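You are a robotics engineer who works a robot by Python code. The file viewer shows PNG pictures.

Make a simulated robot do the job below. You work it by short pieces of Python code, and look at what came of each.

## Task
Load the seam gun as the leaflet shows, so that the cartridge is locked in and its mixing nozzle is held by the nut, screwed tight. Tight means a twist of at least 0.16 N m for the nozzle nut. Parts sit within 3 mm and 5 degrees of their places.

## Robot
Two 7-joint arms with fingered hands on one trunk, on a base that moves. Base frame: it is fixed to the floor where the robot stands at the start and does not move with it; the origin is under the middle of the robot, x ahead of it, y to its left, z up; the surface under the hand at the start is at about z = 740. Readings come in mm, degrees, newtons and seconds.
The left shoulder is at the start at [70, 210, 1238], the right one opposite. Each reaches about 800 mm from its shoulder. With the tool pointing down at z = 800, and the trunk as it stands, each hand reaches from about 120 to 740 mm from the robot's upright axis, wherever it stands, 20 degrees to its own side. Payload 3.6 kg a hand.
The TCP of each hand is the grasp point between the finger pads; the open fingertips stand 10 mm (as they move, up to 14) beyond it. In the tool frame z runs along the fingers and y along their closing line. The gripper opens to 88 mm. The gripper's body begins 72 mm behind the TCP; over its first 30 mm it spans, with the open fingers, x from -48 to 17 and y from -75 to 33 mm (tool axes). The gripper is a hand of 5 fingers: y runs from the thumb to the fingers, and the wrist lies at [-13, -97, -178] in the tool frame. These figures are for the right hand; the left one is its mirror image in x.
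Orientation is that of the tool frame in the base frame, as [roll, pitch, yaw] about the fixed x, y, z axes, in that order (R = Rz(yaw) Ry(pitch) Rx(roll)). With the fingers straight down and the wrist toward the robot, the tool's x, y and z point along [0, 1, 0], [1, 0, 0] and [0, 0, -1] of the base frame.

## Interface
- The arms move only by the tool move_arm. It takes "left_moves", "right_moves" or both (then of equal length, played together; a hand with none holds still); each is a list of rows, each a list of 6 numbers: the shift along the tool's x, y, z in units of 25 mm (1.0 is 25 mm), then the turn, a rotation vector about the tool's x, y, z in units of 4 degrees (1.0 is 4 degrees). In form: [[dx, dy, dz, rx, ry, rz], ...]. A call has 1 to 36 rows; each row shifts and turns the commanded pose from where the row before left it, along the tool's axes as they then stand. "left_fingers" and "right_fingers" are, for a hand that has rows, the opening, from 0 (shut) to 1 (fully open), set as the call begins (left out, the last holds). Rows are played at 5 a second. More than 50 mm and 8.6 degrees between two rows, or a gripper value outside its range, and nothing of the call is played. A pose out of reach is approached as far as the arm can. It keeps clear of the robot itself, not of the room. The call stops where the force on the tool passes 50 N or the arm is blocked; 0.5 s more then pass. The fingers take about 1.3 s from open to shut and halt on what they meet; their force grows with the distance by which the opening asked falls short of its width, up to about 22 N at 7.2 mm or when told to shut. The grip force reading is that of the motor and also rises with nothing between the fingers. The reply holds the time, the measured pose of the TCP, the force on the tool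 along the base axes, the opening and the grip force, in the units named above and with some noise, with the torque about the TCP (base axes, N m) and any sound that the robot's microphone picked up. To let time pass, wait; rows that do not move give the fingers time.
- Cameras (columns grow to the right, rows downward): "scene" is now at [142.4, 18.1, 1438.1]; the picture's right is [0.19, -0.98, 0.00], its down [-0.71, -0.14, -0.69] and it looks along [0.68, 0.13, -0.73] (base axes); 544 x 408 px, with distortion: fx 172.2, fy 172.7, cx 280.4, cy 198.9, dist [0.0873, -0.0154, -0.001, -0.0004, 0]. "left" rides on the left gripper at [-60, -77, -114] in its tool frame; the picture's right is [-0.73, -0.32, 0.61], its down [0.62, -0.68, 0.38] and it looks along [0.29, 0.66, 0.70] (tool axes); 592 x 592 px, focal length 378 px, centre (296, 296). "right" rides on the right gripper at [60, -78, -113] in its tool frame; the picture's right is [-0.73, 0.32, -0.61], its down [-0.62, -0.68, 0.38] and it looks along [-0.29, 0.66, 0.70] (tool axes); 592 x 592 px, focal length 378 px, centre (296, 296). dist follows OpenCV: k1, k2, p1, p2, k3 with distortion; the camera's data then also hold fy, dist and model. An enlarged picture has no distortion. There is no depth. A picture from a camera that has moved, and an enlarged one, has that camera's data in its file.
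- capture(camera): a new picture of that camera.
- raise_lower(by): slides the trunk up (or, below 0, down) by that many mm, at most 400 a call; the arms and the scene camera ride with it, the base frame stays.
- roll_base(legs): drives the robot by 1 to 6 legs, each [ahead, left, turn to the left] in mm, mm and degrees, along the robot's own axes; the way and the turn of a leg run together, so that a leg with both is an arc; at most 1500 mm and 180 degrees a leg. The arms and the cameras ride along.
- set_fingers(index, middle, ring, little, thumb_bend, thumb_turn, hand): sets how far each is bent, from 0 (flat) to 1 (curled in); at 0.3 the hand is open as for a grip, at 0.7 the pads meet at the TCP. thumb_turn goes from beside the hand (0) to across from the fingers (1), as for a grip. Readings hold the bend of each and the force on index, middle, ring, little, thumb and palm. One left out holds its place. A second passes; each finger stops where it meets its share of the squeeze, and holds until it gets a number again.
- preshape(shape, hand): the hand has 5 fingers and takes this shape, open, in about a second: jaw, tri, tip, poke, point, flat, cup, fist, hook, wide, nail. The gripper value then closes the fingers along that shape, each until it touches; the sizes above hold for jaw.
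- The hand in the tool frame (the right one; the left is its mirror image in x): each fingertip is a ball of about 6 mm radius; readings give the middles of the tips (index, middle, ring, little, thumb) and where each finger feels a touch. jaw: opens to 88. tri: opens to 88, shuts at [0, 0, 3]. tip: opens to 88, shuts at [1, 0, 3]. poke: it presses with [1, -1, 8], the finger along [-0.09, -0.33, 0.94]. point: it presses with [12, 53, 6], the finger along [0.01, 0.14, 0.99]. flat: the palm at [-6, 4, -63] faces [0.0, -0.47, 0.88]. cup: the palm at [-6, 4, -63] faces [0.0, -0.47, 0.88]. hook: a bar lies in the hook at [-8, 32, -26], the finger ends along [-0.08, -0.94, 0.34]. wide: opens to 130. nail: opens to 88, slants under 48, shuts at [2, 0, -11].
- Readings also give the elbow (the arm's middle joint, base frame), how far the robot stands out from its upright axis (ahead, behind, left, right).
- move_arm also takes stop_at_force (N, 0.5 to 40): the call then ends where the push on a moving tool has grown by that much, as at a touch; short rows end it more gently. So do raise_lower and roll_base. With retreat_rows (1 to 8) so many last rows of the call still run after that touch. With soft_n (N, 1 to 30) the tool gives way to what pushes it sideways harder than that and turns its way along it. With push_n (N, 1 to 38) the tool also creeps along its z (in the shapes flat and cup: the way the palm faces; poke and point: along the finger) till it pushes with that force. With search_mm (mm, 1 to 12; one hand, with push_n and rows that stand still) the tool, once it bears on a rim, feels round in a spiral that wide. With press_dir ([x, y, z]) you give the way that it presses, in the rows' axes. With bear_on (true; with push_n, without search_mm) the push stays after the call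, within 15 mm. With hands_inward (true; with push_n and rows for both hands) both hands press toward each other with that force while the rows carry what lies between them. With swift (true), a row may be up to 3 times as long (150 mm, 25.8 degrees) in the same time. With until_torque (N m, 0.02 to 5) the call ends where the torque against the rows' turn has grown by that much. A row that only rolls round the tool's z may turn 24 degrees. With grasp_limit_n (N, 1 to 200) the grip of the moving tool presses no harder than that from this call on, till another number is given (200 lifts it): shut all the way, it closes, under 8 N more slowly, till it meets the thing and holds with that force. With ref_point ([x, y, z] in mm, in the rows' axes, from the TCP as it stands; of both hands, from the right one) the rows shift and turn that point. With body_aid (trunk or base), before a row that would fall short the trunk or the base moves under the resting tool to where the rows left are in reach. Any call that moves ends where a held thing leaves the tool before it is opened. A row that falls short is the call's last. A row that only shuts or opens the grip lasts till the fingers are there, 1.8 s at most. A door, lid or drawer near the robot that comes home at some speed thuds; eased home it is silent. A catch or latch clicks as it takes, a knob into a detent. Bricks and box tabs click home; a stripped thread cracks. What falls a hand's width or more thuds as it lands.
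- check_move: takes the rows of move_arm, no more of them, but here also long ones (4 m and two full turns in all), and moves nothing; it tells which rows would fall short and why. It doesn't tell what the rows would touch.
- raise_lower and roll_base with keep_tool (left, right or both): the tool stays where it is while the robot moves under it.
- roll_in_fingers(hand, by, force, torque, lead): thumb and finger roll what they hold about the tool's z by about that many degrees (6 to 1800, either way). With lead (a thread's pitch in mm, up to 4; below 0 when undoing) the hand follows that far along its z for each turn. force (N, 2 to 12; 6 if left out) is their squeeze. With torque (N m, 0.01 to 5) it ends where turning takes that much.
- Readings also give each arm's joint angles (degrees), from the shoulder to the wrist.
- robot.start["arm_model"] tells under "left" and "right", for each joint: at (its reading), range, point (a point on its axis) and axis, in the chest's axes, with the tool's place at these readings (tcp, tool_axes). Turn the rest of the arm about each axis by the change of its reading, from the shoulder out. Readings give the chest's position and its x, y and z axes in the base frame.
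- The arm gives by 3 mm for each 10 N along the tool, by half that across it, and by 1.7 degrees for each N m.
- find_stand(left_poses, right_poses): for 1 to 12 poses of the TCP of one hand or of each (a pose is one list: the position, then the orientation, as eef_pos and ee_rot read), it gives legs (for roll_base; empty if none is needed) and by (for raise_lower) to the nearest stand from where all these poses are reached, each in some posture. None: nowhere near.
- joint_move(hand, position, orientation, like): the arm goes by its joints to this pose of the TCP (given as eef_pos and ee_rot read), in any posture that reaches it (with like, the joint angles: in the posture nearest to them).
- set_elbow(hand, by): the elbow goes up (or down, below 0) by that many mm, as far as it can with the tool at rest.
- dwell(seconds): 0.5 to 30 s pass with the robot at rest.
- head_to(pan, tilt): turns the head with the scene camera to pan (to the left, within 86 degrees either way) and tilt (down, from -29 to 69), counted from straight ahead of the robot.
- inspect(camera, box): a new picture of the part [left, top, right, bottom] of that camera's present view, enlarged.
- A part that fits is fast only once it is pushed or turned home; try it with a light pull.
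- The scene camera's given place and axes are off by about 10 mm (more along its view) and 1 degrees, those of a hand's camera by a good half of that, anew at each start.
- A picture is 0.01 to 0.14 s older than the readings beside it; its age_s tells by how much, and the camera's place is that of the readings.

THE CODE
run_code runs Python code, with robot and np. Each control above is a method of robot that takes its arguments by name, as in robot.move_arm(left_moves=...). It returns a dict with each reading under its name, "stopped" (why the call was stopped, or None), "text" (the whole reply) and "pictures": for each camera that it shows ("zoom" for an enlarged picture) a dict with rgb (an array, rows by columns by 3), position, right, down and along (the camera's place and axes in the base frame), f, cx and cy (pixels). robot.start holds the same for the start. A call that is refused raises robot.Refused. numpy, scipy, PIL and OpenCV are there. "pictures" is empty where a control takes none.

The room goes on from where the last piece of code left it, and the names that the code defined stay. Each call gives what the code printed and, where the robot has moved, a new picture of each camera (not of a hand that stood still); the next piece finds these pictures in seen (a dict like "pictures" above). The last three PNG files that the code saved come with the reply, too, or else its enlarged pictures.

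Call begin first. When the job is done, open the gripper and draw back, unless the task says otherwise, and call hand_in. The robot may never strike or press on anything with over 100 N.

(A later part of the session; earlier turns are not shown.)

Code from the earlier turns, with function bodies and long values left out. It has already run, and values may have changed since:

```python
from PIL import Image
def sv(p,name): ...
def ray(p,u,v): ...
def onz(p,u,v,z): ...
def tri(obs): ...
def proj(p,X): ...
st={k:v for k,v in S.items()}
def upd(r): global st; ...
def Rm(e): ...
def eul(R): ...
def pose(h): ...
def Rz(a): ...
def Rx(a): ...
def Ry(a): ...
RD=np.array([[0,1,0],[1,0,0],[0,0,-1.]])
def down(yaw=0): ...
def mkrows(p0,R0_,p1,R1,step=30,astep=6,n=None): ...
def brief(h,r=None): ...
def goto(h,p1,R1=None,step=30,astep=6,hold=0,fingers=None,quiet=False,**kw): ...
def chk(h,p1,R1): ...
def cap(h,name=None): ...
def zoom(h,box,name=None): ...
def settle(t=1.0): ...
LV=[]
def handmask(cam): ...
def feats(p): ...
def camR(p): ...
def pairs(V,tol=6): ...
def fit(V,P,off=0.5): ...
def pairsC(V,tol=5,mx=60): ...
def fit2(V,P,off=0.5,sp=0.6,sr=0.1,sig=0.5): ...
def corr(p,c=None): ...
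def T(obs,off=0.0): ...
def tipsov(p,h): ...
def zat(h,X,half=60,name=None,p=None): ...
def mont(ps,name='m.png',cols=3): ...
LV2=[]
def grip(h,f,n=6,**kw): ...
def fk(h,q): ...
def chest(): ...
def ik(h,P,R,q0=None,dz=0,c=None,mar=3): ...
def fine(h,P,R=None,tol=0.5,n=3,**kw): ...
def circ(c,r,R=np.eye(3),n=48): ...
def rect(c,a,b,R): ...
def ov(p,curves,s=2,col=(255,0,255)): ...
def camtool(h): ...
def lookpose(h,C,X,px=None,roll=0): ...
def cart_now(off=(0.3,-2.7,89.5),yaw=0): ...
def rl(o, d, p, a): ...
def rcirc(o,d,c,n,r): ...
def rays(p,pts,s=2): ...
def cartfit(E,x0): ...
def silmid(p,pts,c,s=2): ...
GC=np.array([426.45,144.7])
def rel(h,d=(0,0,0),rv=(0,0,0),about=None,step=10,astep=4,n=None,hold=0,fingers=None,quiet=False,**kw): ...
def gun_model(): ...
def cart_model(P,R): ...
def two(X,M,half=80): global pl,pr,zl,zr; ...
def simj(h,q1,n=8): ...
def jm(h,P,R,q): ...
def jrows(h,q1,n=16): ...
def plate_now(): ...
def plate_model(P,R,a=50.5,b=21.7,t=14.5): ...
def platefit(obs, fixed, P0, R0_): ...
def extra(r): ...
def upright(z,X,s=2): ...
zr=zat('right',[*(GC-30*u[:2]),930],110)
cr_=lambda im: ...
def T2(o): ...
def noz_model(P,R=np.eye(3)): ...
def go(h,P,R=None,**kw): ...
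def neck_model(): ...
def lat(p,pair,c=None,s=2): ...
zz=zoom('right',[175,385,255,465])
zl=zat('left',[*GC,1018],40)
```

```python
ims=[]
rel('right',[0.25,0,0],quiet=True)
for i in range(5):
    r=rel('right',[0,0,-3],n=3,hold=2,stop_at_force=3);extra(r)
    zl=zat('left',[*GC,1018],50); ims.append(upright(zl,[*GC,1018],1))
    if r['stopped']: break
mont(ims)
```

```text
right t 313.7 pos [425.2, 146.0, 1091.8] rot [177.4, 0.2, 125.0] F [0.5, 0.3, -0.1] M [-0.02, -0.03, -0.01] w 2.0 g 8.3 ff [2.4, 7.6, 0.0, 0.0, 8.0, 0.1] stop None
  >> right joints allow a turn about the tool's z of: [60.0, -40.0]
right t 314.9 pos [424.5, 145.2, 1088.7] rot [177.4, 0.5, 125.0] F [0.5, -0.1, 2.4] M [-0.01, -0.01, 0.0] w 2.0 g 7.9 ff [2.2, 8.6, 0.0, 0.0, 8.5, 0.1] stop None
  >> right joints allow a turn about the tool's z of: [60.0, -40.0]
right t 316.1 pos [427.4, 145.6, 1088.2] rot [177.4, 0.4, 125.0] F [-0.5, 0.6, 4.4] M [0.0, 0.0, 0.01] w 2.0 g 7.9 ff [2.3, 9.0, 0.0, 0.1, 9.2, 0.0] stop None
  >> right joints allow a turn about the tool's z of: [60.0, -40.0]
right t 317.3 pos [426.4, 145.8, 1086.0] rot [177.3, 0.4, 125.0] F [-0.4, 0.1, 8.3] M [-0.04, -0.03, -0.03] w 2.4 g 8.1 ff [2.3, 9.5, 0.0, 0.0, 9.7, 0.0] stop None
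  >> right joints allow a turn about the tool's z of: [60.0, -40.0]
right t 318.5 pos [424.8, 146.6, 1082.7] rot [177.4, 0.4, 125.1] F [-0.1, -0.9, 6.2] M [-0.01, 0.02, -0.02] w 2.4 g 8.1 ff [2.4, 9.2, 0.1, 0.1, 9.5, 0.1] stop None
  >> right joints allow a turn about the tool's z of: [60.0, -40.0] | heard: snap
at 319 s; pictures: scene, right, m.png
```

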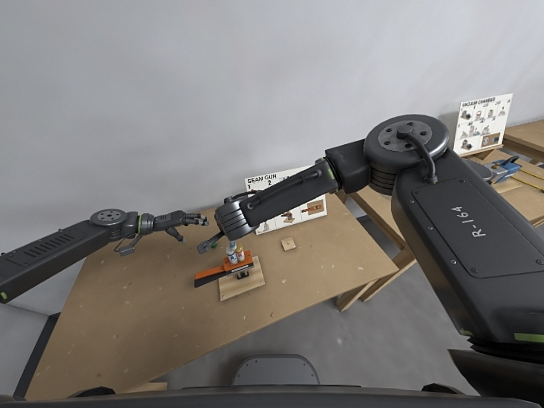

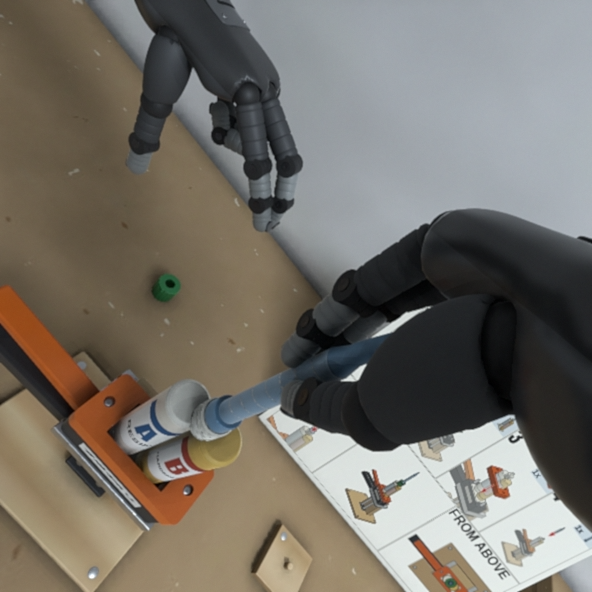

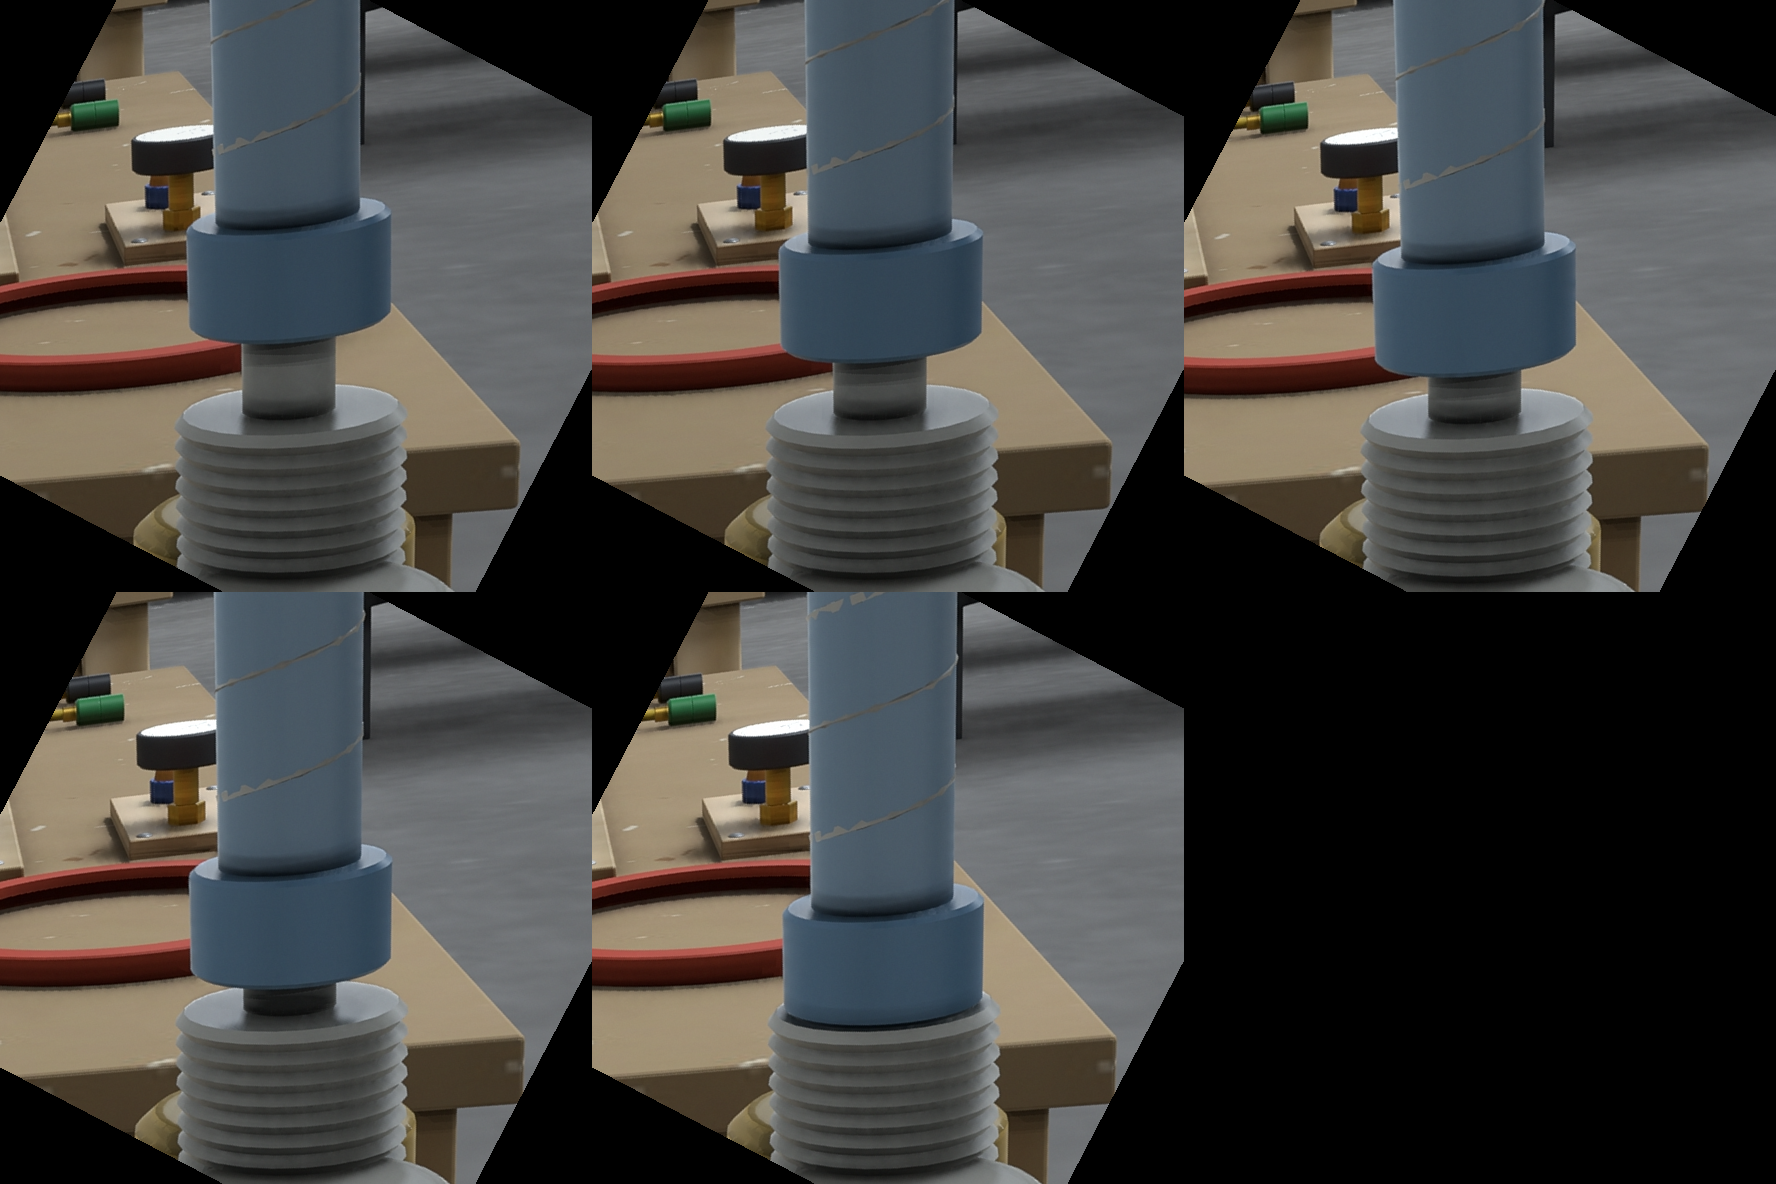

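```python
ims=[]
r=rel('right',[0,0,-1.5],n=2,hold=2,stop_at_force=5);extra(r)
ims.append(upright(zat('left',[*GC,1018],50),[*GC,1018],1))
r=rel('right',[0,0,2.5],n=2,hold=1)
r=grip('right',0.25,4);brief('right')
r=grip('right',0.6,3);brief('right')
r=rel('right',[0,0,60],step=10,stop_at_force=3);extra(r); settle(0.5)
ims.append(upright(zat('left',[*GC,1018],50),[*GC,1018],1))
ims.append(zat('right',[*GC,1060],120))
mont(ims)
```

```text
right t 319.5 pos [425.3, 146.7, 1082.3] rot [177.3, 0.3, 125.0] F [-0.3, -0.1, 9.4] M [-0.03, -0.02, 0.0] w 2.6 g 7.8 ff [2.4, 9.5, 0.0, 0.1, 10.0, 0.0] stop None
  >> right joints allow a turn about the tool's z of: [60.0, -40.0]
right t 320.2 pos [425.2, 146.7, 1082.6] rot [177.3, 0.4, 125.0] F [0.4, -0.9, 5.9] M [0.01, 0.0, 0.02] w 2.6 g 8.1 ff [2.3, 9.1, 0.1, 0.0, 9.6, 0.0] stop None
right t 322.4 pos [425.3, 146.9, 1082.5] rot [177.3, 0.3, 125.0] F [-0.6, -0.8, -0.3] M [-0.03, 0.01, 0.0] w 22.4 g 0.1 ff [0.0, 0.0, 0.0, 0.0, 0.0, 0.0] stop None
right t 323.8 pos [425.3, 146.9, 1082.4] rot [177.3, 0.3, 125.0] F [-0.7, 0.1, -0.3] M [0.0, -0.01, 0.01] w 51.4 g 0.1 ff [0.0, 0.0, 0.0, 0.0, 0.0, 0.0] stop None
right t 326.7 pos [427.8, 144.5, 1141.2] rot [177.5, 0.4, 125.0] F [0.4, 0.3, -0.5] M [0.01, 0.01, -0.03] w 51.4 g 0.0 ff [0.0, 0.0, 0.0, 0.1, 0.1, 0.0] stop None
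  >> right joints allow a turn about the tool's z of: [60.0, -120.0]
at 327 s; pictures: scene, right, m.png
```

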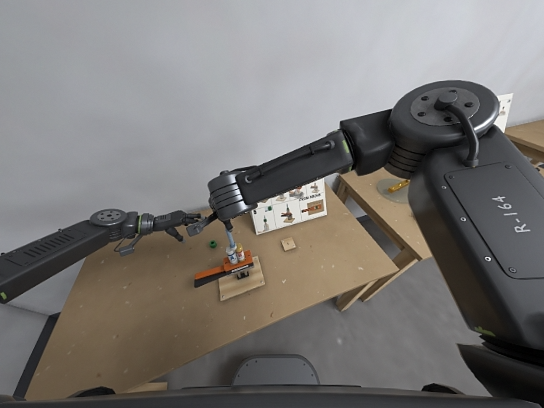

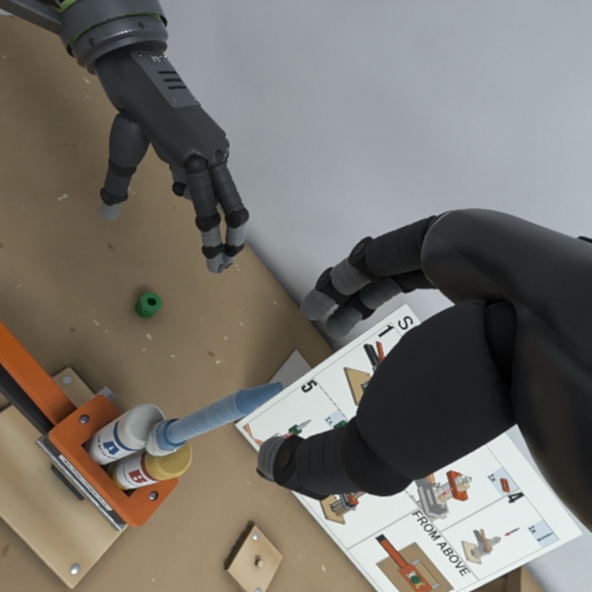

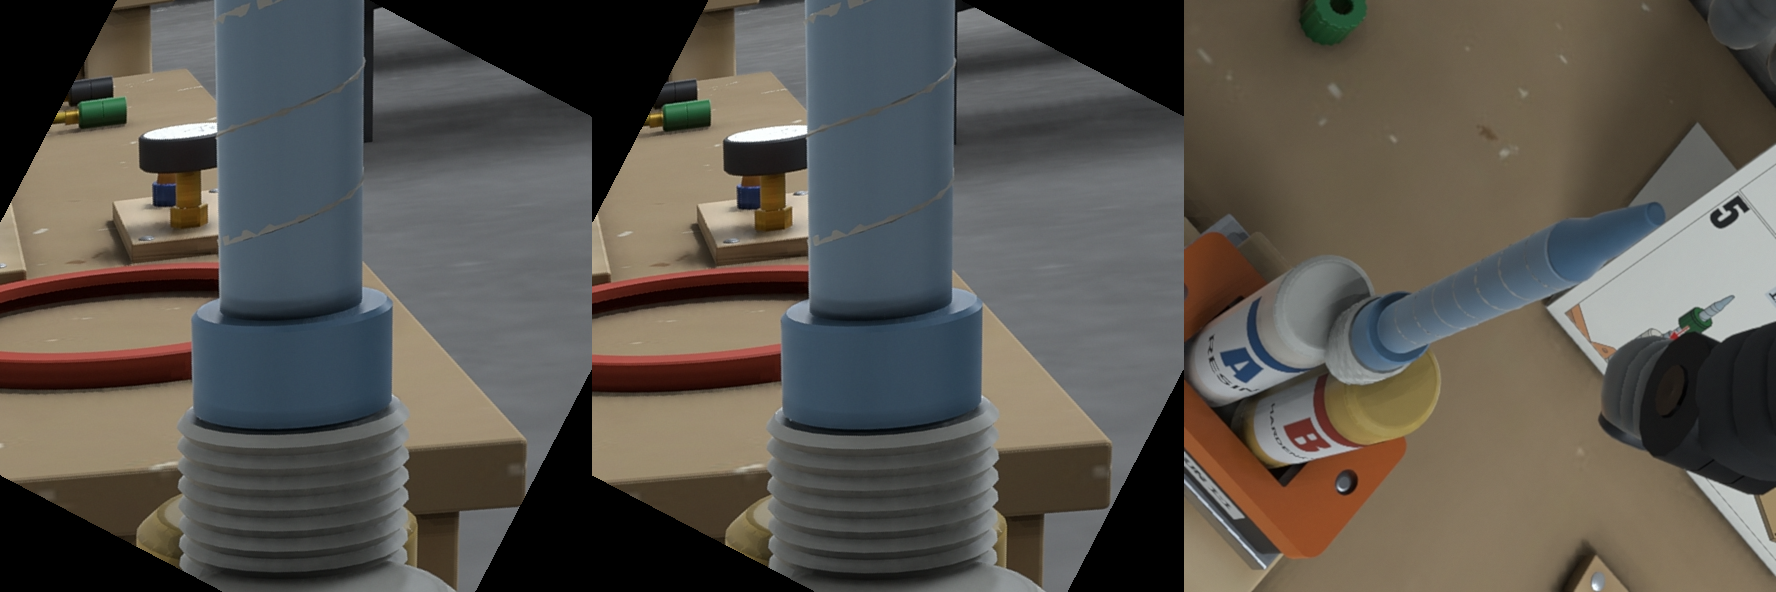

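```python
rel('right',[0,0,15],step=10)
go('right',[460,-80,1130],down(45))
UZ=[];UV=[]
for pos,R in [([520,360,900],down(-20)),([560,400,860],Rz(-60)@Ry(-15)@RD)]:
    t=chk('left',pos,R); print(t.split('\n')[0])
    if 'every' in t:
        r=goto('left',pos,R,stop_at_force=None) if False else goto('left',pos,R); settle()
        p=cap('left');UV.append(p); UZ.append(zat('left',[581.5,313.5,751],45,p=p))
for z,n in zip(UZ,'lr'): Image.fromarray(ov(z,[])).save(n+'.png')
```

```text
right t 328.1 pos [426.2, 146.1, 1155.3] rot [177.4, 0.2, 124.9] F [-1.6, -0.6, 0.4] M [-0.01, 0.04, 0.0] w 51.4 g 0.1 ff [0.1, 0.0, 0.0, 0.1, 0.1, 0.0] stop None
right t 330.5 pos [460.8, -78.7, 1129.6] rot [179.9, -0.1, 135.1] F [0.2, -0.2, 0.3] M [-0.01, 0.05, 0.01] w 51.4 g 0.0 ff [0.0, 0.0, 0.0, 0.0, 0.0, 0.0] stop None
every row is in reach
left t 333.0 pos [521.3, 359.4, 901.7] rot [179.8, -0.3, 70.1] F [-0.1, 0.3, 0.4] M [-0.02, 0.0, 0.02] w 85.8 g 0.1 ff [0.0, 0.0, 0.0, 0.0, 0.1, 0.0] stop None
left hand would fall short: row 6 (row 6: the arm is stretched; short by 9.0 mm and 5.0 degrees; the last pose is in reach with the trunk moved by -150.0 mm; with body_aid the robot looks for a place from which the rows are in reach)
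at 334 s; pictures: scene, right, left, l.png
```

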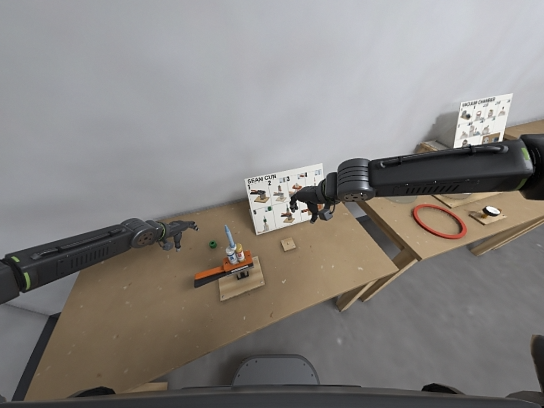

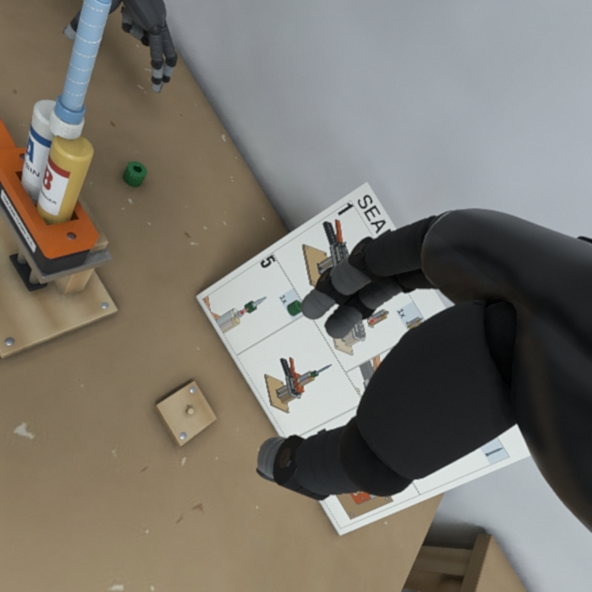

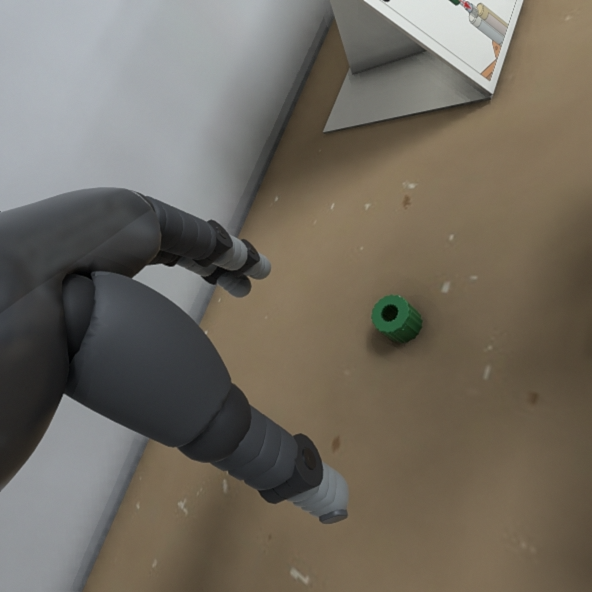

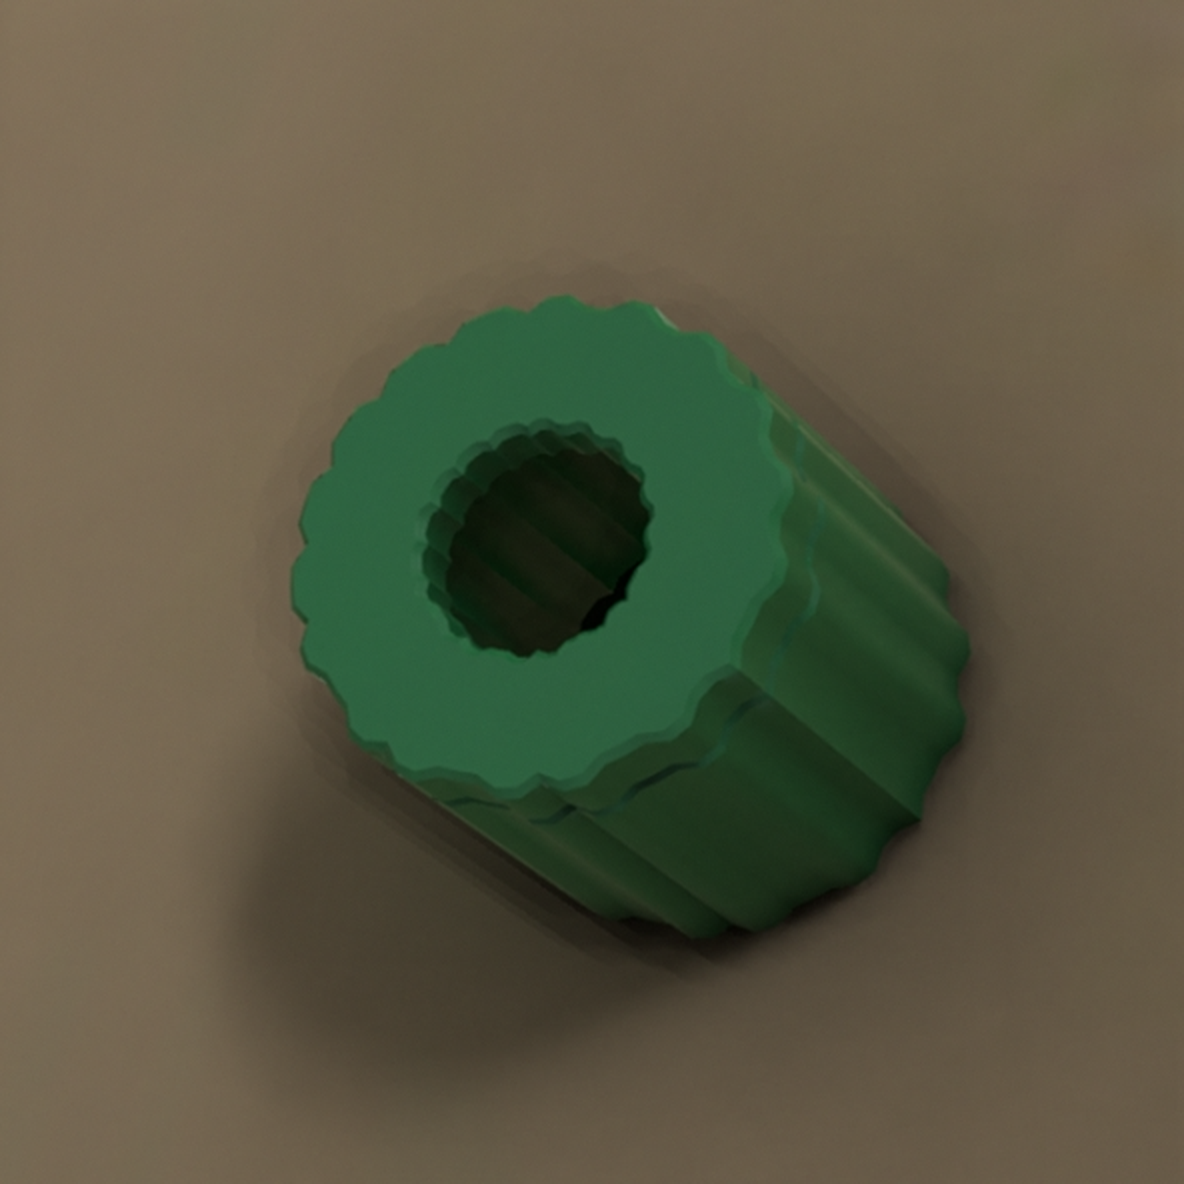

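```python
nt=T([(UZ[0],538/2,540/2),(LV2[1],349.5,239.5),(LV[2],920.5-592,304.5),(LV[3],342,873-592)]);print(nt)
UC=nt[0][:2]
print(lat(UZ[0],[(450,810),(840,462)],UC))
def nut_model(P,R=np.eye(3),h=23):
    f=lambda z:np.array(P,float)+R@np.array([0,0,z])
    return [circ(f(z),r,R) for z,r in[(0,14),(h,14),(h,6.3)]]
Image.fromarray(ov(UZ[0],nut_model([*UC,739.7],h=nt[0][2]-739.7),1)).save('l.png')
def scan(h,P,tilt,yaws,dz,q0):
    out=[];q=np.array(q0,float)
    for y in yaws:
        q2,e=ik(h,P,down(y)@Ry(tilt),q0=q,dz=dz,mar=5)
        if e<1: q=q2
        out.append(f'{y}:'+('ok' if e<1 else f'x{e:.0f}'))
    return ' '.join(out)
qL=[60,62,-80,115,90,-30,-20];qR=[84,13,-116,105,31,-48,111]
for dz in (-150,-75,0,75):
    print('dz',dz)
    print(' L pick',scan('left',[*UC,753],-30,range(-90,31,15),dz,qL))
    print(' L top ',scan('left',[*GC,1145],-30,range(-120,46,15),dz,qL))
    print(' L low ',scan('left',[*GC,1012],-30,range(-120,46,15),dz,qL))
    print(' R low ',scan('right',[*GC,1012],30,range(-60,121,15),dz,qR))
```

```text
(array([579.15, 312.82, 764.37]), [1.09, 0.08, 0.96, 1.94])
(np.float64(-0.951907401057527), np.float64(14.870031331775772), np.float64(747.6049988758411), array([-0.1, -1. ]))
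dz -150
 L pick -90:x65 -75:x51 -60:x35 -45:x17 -30:ok -15:ok 0:ok 15:ok 30:ok
 L top  -120:x69 -105:x47 -90:x21 -75:ok -60:ok -45:ok -30:ok -15:ok 0:ok 15:ok 30:x6 45:x5
 L low  -120:x28 -105:x10 -90:ok -75:ok -60:ok -45:ok -30:ok -15:ok 0:x2 15:x19 30:x29 45:x27
 R low  -60:x36 -45:x18 -30:ok -15:ok 0:ok 15:ok 30:ok 45:ok 60:ok 75:ok 90:ok 105:ok 120:x22
dz -75
 L pick -90:x83 -75:x72 -60:x58 -45:x41 -30:x22 -15:x2 0:ok 15:ok 30:ok
 L top  -120:x44 -105:x24 -90:ok -75:ok -60:ok -45:ok -30:ok -15:ok 0:ok 15:x16 30:x24 45:x22
 L low  -120:x12 -105:ok -90:ok -75:ok -60:ok -45:ok -30:ok -15:ok 0:ok 15:x9 30:x20 45:x19
 R low  -60:x51 -45:x30 -30:x9 -15:ok 0:ok 15:ok 30:ok 45:ok 60:ok 75:ok 90:ok 105:ok 120:x19
dz 0
 L pick -90:x109 -75:x99 -60:x86 -45:x70 -30:x53 -15:x35 0:x17 15:ok 30:ok
 L top  -120:x24 -105:x6 -90:ok -75:ok -60:ok -45:ok -30:ok -15:ok 0:ok 15:x18 30:x29 45:x27
 L low  -120:x3 -105:ok -90:ok -75:ok -60:ok -45:ok -30:ok -15:ok 0:ok 15:ok 30:ok 45:x17
 R low  -60:x58 -45:x36 -30:x12 -15:ok 0:ok 15:ok 30:ok 45:ok 60:ok 75:ok 90:ok 105:ok 120:x17
dz 75
 L pick -90:x140 -75:x131 -60:x119 -45:x106 -30:x91 -15:x76 0:x60 15:x46 30:x35
 L top  -120:x10 -105:ok -90:ok -75:ok -60:ok -45:ok -30:ok -15:ok 0:ok 15:x4 30:x14 45:x17
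 L low  -120:ok -105:ok -90:ok -75:ok -60:ok -45:ok -30:ok -15:ok 0:x6 15:x17 30:x26 45:ok
 R low  -60:x57 -45:x34 -30:x9 -15:ok 0:ok 15:ok 30:ok 45:ok 60:ok 75:ok 90:ok 105:x5 120:x26
at 334 s; pictures: l.png
```

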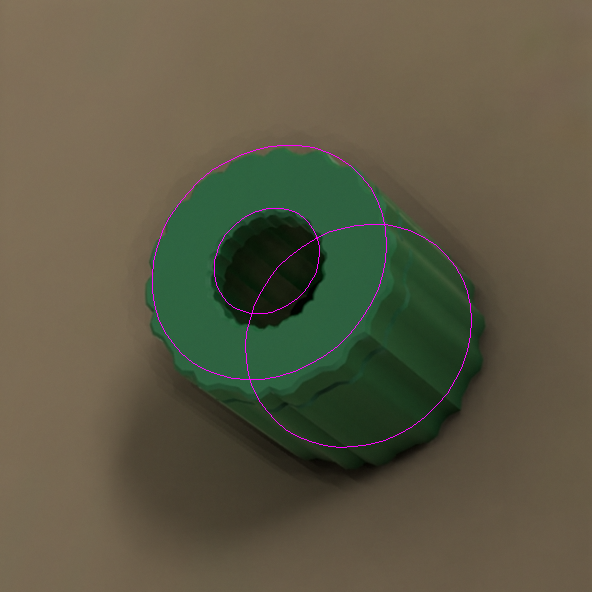

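```python
UC=np.array([578.7,313.3]);Ru=down(-10)@Ry(-30)
go('left',[540,380,1000],down(-20)@Ry(-15))
r=upd(robot.raise_lower(by=-150)); print(r['stopped'],r['chest position']); brief('left');brief('right')
print(chk('left',[*UC,755],Ru))
go('left',[*UC,800],Ru,fingers=0.62); settle(); brief('left'); print(st['left_fingertips'],st['left_joint angles'])
def nut_model(P,R=np.eye(3),h=24.7):
    f=lambda z:np.array(P,float)+R@np.array([0,0,z])
    return [circ(f(z),r,R) for z,r in[(0,14.6),(h,14.6),(h,6.5)]]
z=zat('left',[*UC,755],70)
Image.fromarray(ov(z,nut_model([*UC,739.7]),1)).save('l.png')
```

```text
left t 335.4 pos [538.1, 380.7, 999.2] rot [-180.0, 15.3, 70.0] F [0.2, 0.0, -0.1] M [0.01, 0.0, 0.01] w 85.8 g 0.0 ff [0.0, 0.0, 0.1, 0.0, 0.0, 0.1] stop None
None [2.6, 2.0, 1173.8]
left t 337.9 pos [539.5, 380.6, 849.2] rot [179.8, 15.4, 70.0] F [-0.2, 0.4, 0.2] M [0.02, -0.01, -0.02] w 85.8 g 0.0 ff [0.0, 0.0, 0.0, 0.0, 0.1, 0.1] stop None
right t 337.9 pos [461.2, -78.2, 979.7] rot [179.9, -0.1, 135.1] F [0.4, -0.2, -0.3] M [0.0, 0.0, -0.01] w 51.4 g 0.1 ff [0.1, 0.0, 0.0, 0.1, 0.1, 0.0] stop None
every row is in reach
left fingertips at the last pose, as now bent (base frame): [[625.0, 299.0, 756.0], [628.0, 310.0, 748.0], [579.0, 356.0, 784.0], [581.0, 367.0, 784.0], [529.0, 323.0, 754.0]]
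left t 339.5 pos [577.8, 314.0, 801.0] rot [-179.7, 29.8, 80.2] F [-0.5, 0.9, -0.4] M [-0.02, -0.01, 0.01] w 54.4 g 0.1 ff [0.0, 0.1, 0.0, 0.0, 0.0, 0.0] stop None
left t 340.5 pos [578.0, 314.0, 800.9] rot [-179.6, 29.7, 80.1] F [-0.8, 0.2, 0.0] M [0.0, 0.0, -0.02] w 55.1 g 0.0 ff [0.0, 0.1, 0.0, 0.0, 0.1, 0.0] stop None
[[-7.3, 33.1, 4.3], [7.0, 32.5, 2.7], [21.0, -5.7, -46.2], [31.4, -7.1, -52.0], [0.0, -34.4, 2.3]] [54.1, 56.6, -75.8, 67.6, 120.7, -34.4, -17.6]
at 340 s; pictures: scene, right, left, l.png
```

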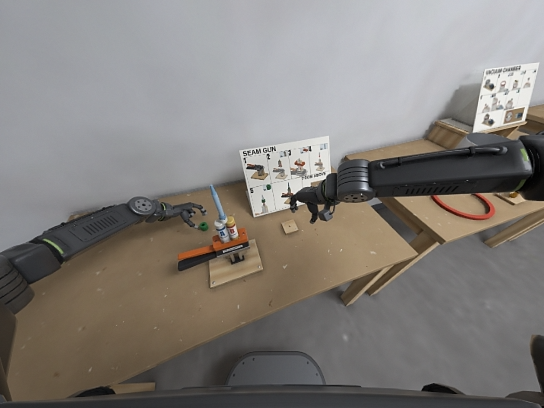

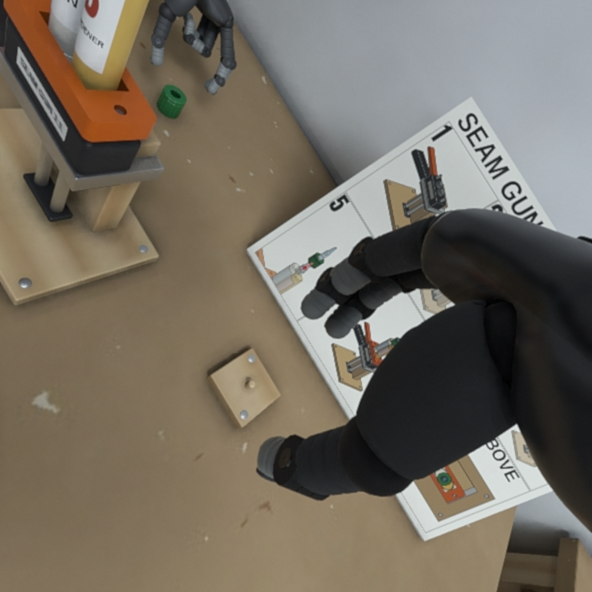

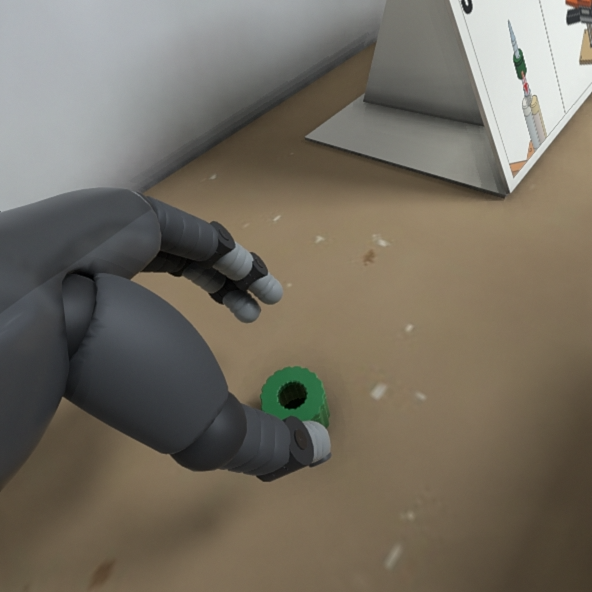

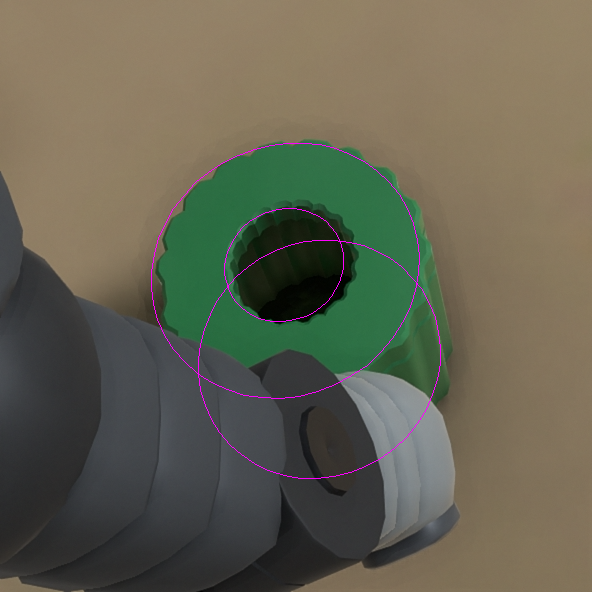

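```python
UC=np.array([578.7,312.6]);GO=np.array([0,-1.2,3.])
Pu=np.array([*UC,754.5])-Ru@GO
go('left',Pu,Ru,step=8,stop_at_force=2.5); settle(0.5)
r=grip('left',0.42,3)
r=grip('left',0.0,7,grasp_limit_n=4); brief('left'); print(r['left_fingertips'],r.get('left_touch'))
r=grip('left',0.0,4,grasp_limit_n=10); brief('left'); print(r['left_fingertips'],r.get('left_touch'))
zA=zoom('left',[210,280,380,450]);p_g,R_g=pose('left')
Image.fromarray(ov(zA,nut_model([*UC,739.7]),1)).save('l.png')
```

```text
left t 343.2 pos [580.6, 313.1, 757.8] rot [179.8, 29.8, 79.8] F [0.1, -0.3, -0.2] M [-0.01, 0.0, 0.0] w 55.1 g 0.1 ff [0.1, 0.0, 0.0, 0.0, 0.0, 0.1] stop None
left t 347.1 pos [580.7, 313.1, 757.9] rot [179.8, 29.8, 79.8] F [-0.1, -0.5, 0.9] M [0.0, 0.02, 0.03] w 24.1 g 4.2 ff [1.7, 2.1, 0.1, 0.0, 3.8, 0.0] stop None
[[-8.7, 18.0, 3.4], [7.6, 18.3, 4.0], [21.3, -5.7, -50.2], [29.2, -6.9, -56.1], [0.7, -18.6, 2.5]] [[-7.2, 14.4, 3.7], [5.9, 13.8, 3.6], None, None, [-1.0, -14.8, 2.8]]
left t 348.1 pos [580.6, 313.1, 757.9] rot [179.8, 29.8, 79.8] F [-0.4, 0.2, 1.0] M [-0.02, 0.02, 0.03] w 23.1 g 10.2 ff [4.6, 4.5, 0.1, 0.0, 9.1, 0.0] stop None
[[-8.7, 18.0, 3.4], [7.0, 16.9, 3.1], [20.4, -4.3, -53.8], [30.9, -4.7, -58.9], [0.7, -18.6, 2.5]] [[-6.9, 14.2, 3.0], [6.3, 13.5, 3.9], None, None, [-1.4, -14.9, 3.0]]
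at 348 s; pictures: scene, left, l.png
```

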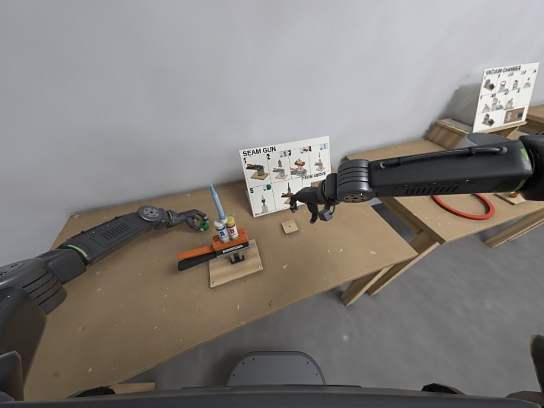

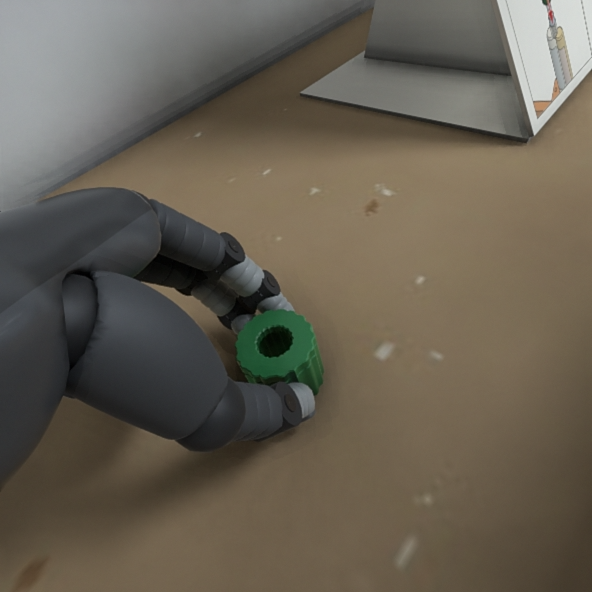

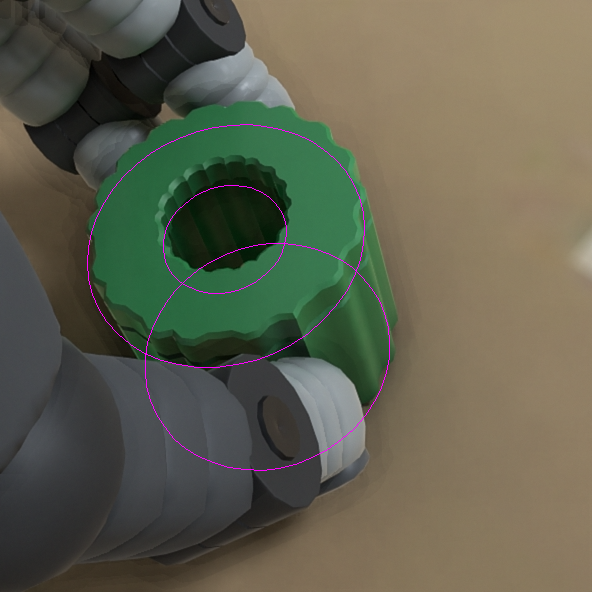

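```python
rel('left',[0,0,30],step=8)
zB=zoom('left',[210,280,380,450])
go('left',[560,330,900],Ru,step=25)
r=upd(robot.raise_lower(by=160)); print(r['stopped'],r['chest position']); brief('left');brief('right')
Rt=down(-20)@Ry(-30)
go('left',[520,280,1160],Rt,step=25)
print(chk('left',[*GC,1160],Rt)); print(st['left_joint angles'])
zC=zoom('left',[210,280,380,450])
mont([zA,zB,zC])
X=np.array([*GC,1075]);opts=[]
for C in ([420,-100,1110],[380,-100,1110],[420,-100,1140]):
  for px in ((170,130),(170,230)):
   for roll in(-25,0):
    P,R=lookpose('right',np.array(C,float),X,px=px,roll=roll)
    t=chk('right',P,R)
    opts.append((P,R))
    print(len(opts)-1,C,px,roll,np.round(P),np.round(eul(R)),t[:60].split('\n')[0],'idx',np.round(P+R@[5,50,3]),'th',np.round(P+R@[0,-50,3]))
```

```text
left t 349.4 pos [580.3, 314.1, 785.9] rot [179.8, 30.2, 79.9] F [-0.1, 1.3, 0.2] M [0.0, 0.0, 0.0] w 23.1 g 9.9 ff [4.6, 4.2, 0.1, 0.1, 9.0, 0.0] stop None
left t 351.1 pos [560.9, 330.0, 901.4] rot [180.0, 29.6, 80.1] F [-0.4, 0.2, -1.6] M [0.0, 0.02, 0.0] w 23.1 g 10.0 ff [4.8, 4.1, 0.0, 0.0, 8.9, 0.0] stop None
None [1.3, 2.2, 1330.1]
left t 353.4 pos [561.2, 329.3, 1060.3] rot [180.0, 29.6, 80.1] F [0.3, -0.9, -0.7] M [0.03, -0.01, -0.01] w 22.5 g 9.9 ff [5.4, 4.3, 0.0, 0.0, 9.3, 0.1] stop None
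right t 353.4 pos [460.7, -78.2, 1138.2] rot [179.9, -0.1, 135.1] F [0.7, -0.3, 0.2] M [0.04, 0.0, 0.0] w 51.4 g 0.1 ff [0.0, 0.1, 0.0, 0.1, 0.0, 0.0] stop None
left t 355.0 pos [519.7, 281.9, 1161.2] rot [179.7, 30.0, 69.9] F [0.5, -0.4, 0.1] M [0.01, -0.01, -0.01] w 22.5 g 10.3 ff [5.4, 4.0, 0.0, 0.0, 9.3, 0.0] stop None
every row is in reach
left fingertips at the last pose, as now bent (base frame): [[440.0, 131.0, 1161.0], [444.0, 143.0, 1154.0], [438.0, 189.0, 1197.0], [441.0, 199.0, 1196.0], [408.0, 149.0, 1158.0]]
[74.5, 73.9, -74.7, 98.2, 112.7, -51.7, 4.9]
0 [420, -100, 1110] (170, 130) -25 [ 518.    8. 1085.] [145.  17. 169.] every row is in reach idx [ 514.   52. 1109.] th [ 519.  -33. 1056.]
1 [420, -100, 1110] (170, 130) 0 [ 505.    2. 1047.] [150.  -8. 166.] every row is in reach idx [ 514.   46. 1070.] th [ 491.  -37. 1019.]
2 [420, -100, 1110] (170, 230) -25 [ 495.   27. 1109.] [137.  21. 178.] every row is in reach idx [ 480.   66. 1137.] th [ 507.   -8. 1075.]
3 [420, -100, 1110] (170, 230) 0 [ 495.   23. 1077.] [137.  -4. 175.] every row is in reach idx [ 496.   62. 1109.] th [ 490.  -12. 1041.]
4 [380, -100, 1110] (170, 130) -25 [ 494.   -9. 1086.] [145.  17. 160.] every row is in reach idx [ 497.   35. 1110.] th [ 489.  -49. 1056.]
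5 [380, -100, 1110] (170, 130) 0 [ 480.  -12. 1047.] [149.  -8. 157.] every row is in reach idx [ 496.   29. 1070.] th [ 461.  -49. 1019.]
6 [380, -100, 1110] (170, 230) -25 [ 474.   13. 1109.] [136.  21. 169.] every row is in reach idx [ 466.   54. 1137.] th [ 481.  -23. 1075.]
7 [380, -100, 1110] (170, 230) 0 [ 474.    9. 1077.] [137.  -4. 165.] every row is in reach idx [ 481.   47. 1109.] th [ 463.  -24. 1041.]
8 [420, -100, 1140] (170, 130) -25 [ 518.    4. 1103.] [152.  18. 171.] every row is in reach idx [ 514.   51. 1121.] th [ 519.  -39. 1078.]
9 [420, -100, 1140] (170, 130) 0 [ 505.   -6. 1065.] [156.  -6. 165.] every row is in reach idx [ 514.   40. 1083.] th [ 491.  -48. 1042.]
10 [420, -100, 1140] (170, 230) -25 [ 495.   26. 1123.] [ 144.   21. -179.] every row is in reach idx [ 480.   68. 1147.] th [ 507.  -12. 1094.]
11 [420, -100, 1140] (170, 230) 0 [ 495.   18. 1093.] [144.  -3. 174.] every row is in reach idx [ 496.   60. 1120.] th [ 489.  -21. 1061.]
at 355 s; pictures: scene, right, left, m.png
```

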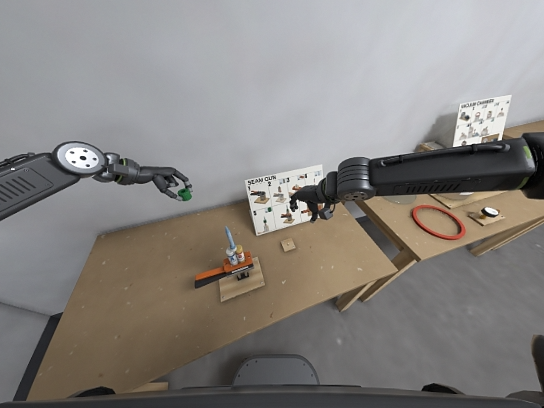

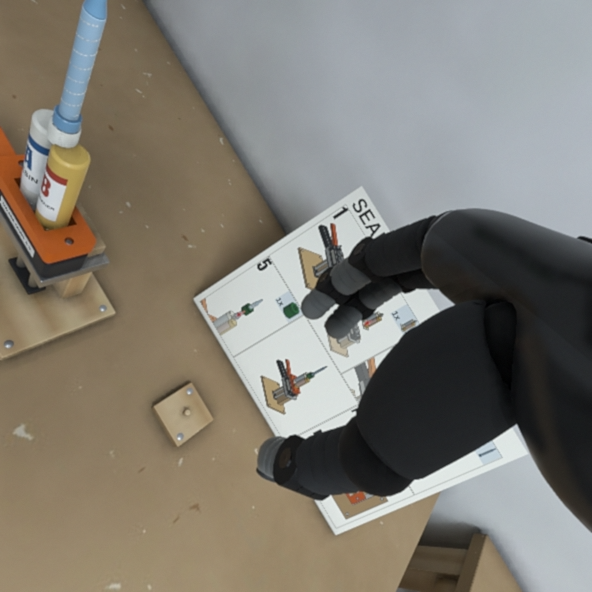

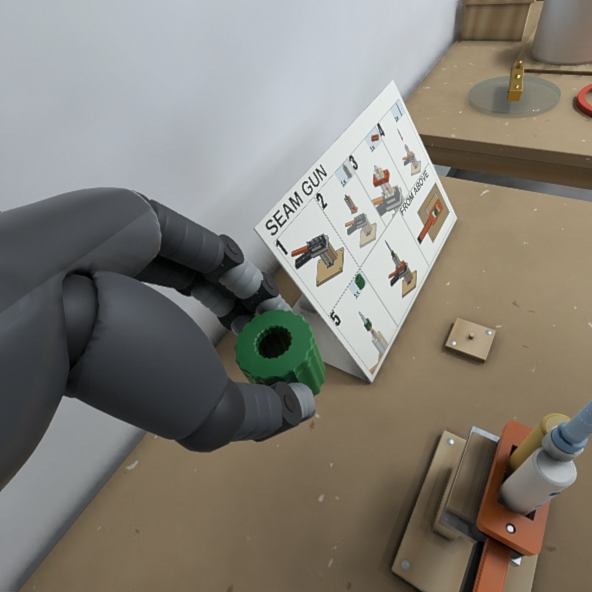

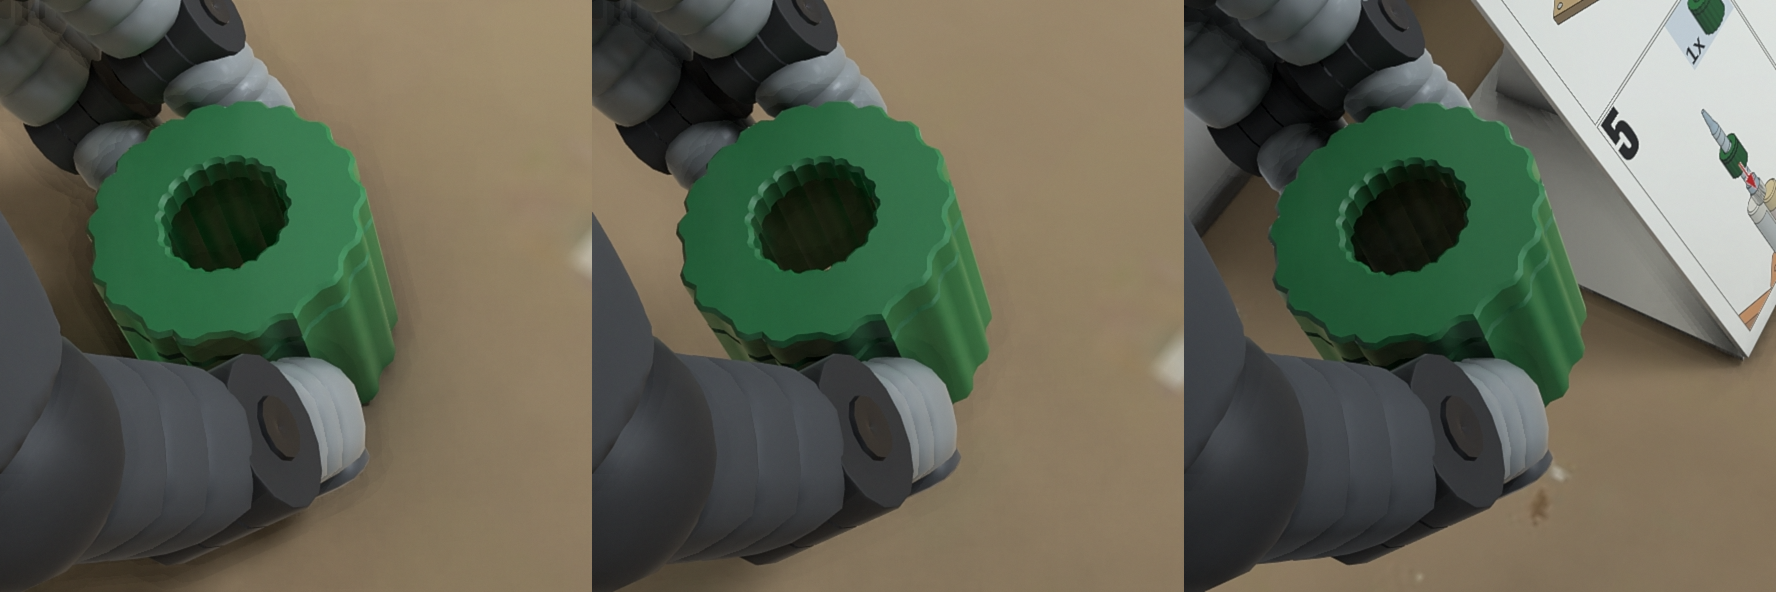

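```python
go('right',*opts[5]); 
N_off=R_g.T@(np.array([*(UC+[1.5,-0.3]),739.7])-p_g); NR_off=R_g.T
def nut_now():
    p,R=pose('left'); return p+R@N_off,R@NR_off
go('left',np.array([*GC,1142])-Rt@N_off,Rt,step=15)
rel('left',[0,0,-10],step=5,stop_at_force=2); settle(); print(nut_now()[0])
NX=np.array([*(GC+[0.4,0.6])])
two([*GC,1120],nut_model(*nut_now())+noz_model([*NX,1007.7]),half=95)
```

```text
right t 357.0 pos [479.4, -13.5, 1046.5] rot [149.9, -7.3, 156.8] F [-0.2, -0.1, 0.5] M [0.0, 0.05, 0.01] w 51.5 g 0.1 ff [0.0, 0.1, 0.0, 0.1, 0.0, 0.1] stop None
left t 360.5 pos [426.4, 146.6, 1162.6] rot [-179.7, 30.1, 69.8] F [0.0, -0.6, -0.4] M [-0.03, 0.02, -0.03] w 21.7 g 10.3 ff [5.4, 4.8, 0.0, 0.0, 9.7, 0.0] stop None
left t 361.3 pos [425.1, 145.6, 1150.7] rot [-179.6, 30.0, 69.9] F [-0.1, 0.5, -0.1] M [0.0, 0.01, -0.02] w 21.7 g 9.6 ff [5.3, 4.8, 0.0, 0.0, 9.7, 0.0] stop None
[ 424.39  144.88 1132.71]
at 362 s; pictures: scene, right, left, l.png, r.png
```

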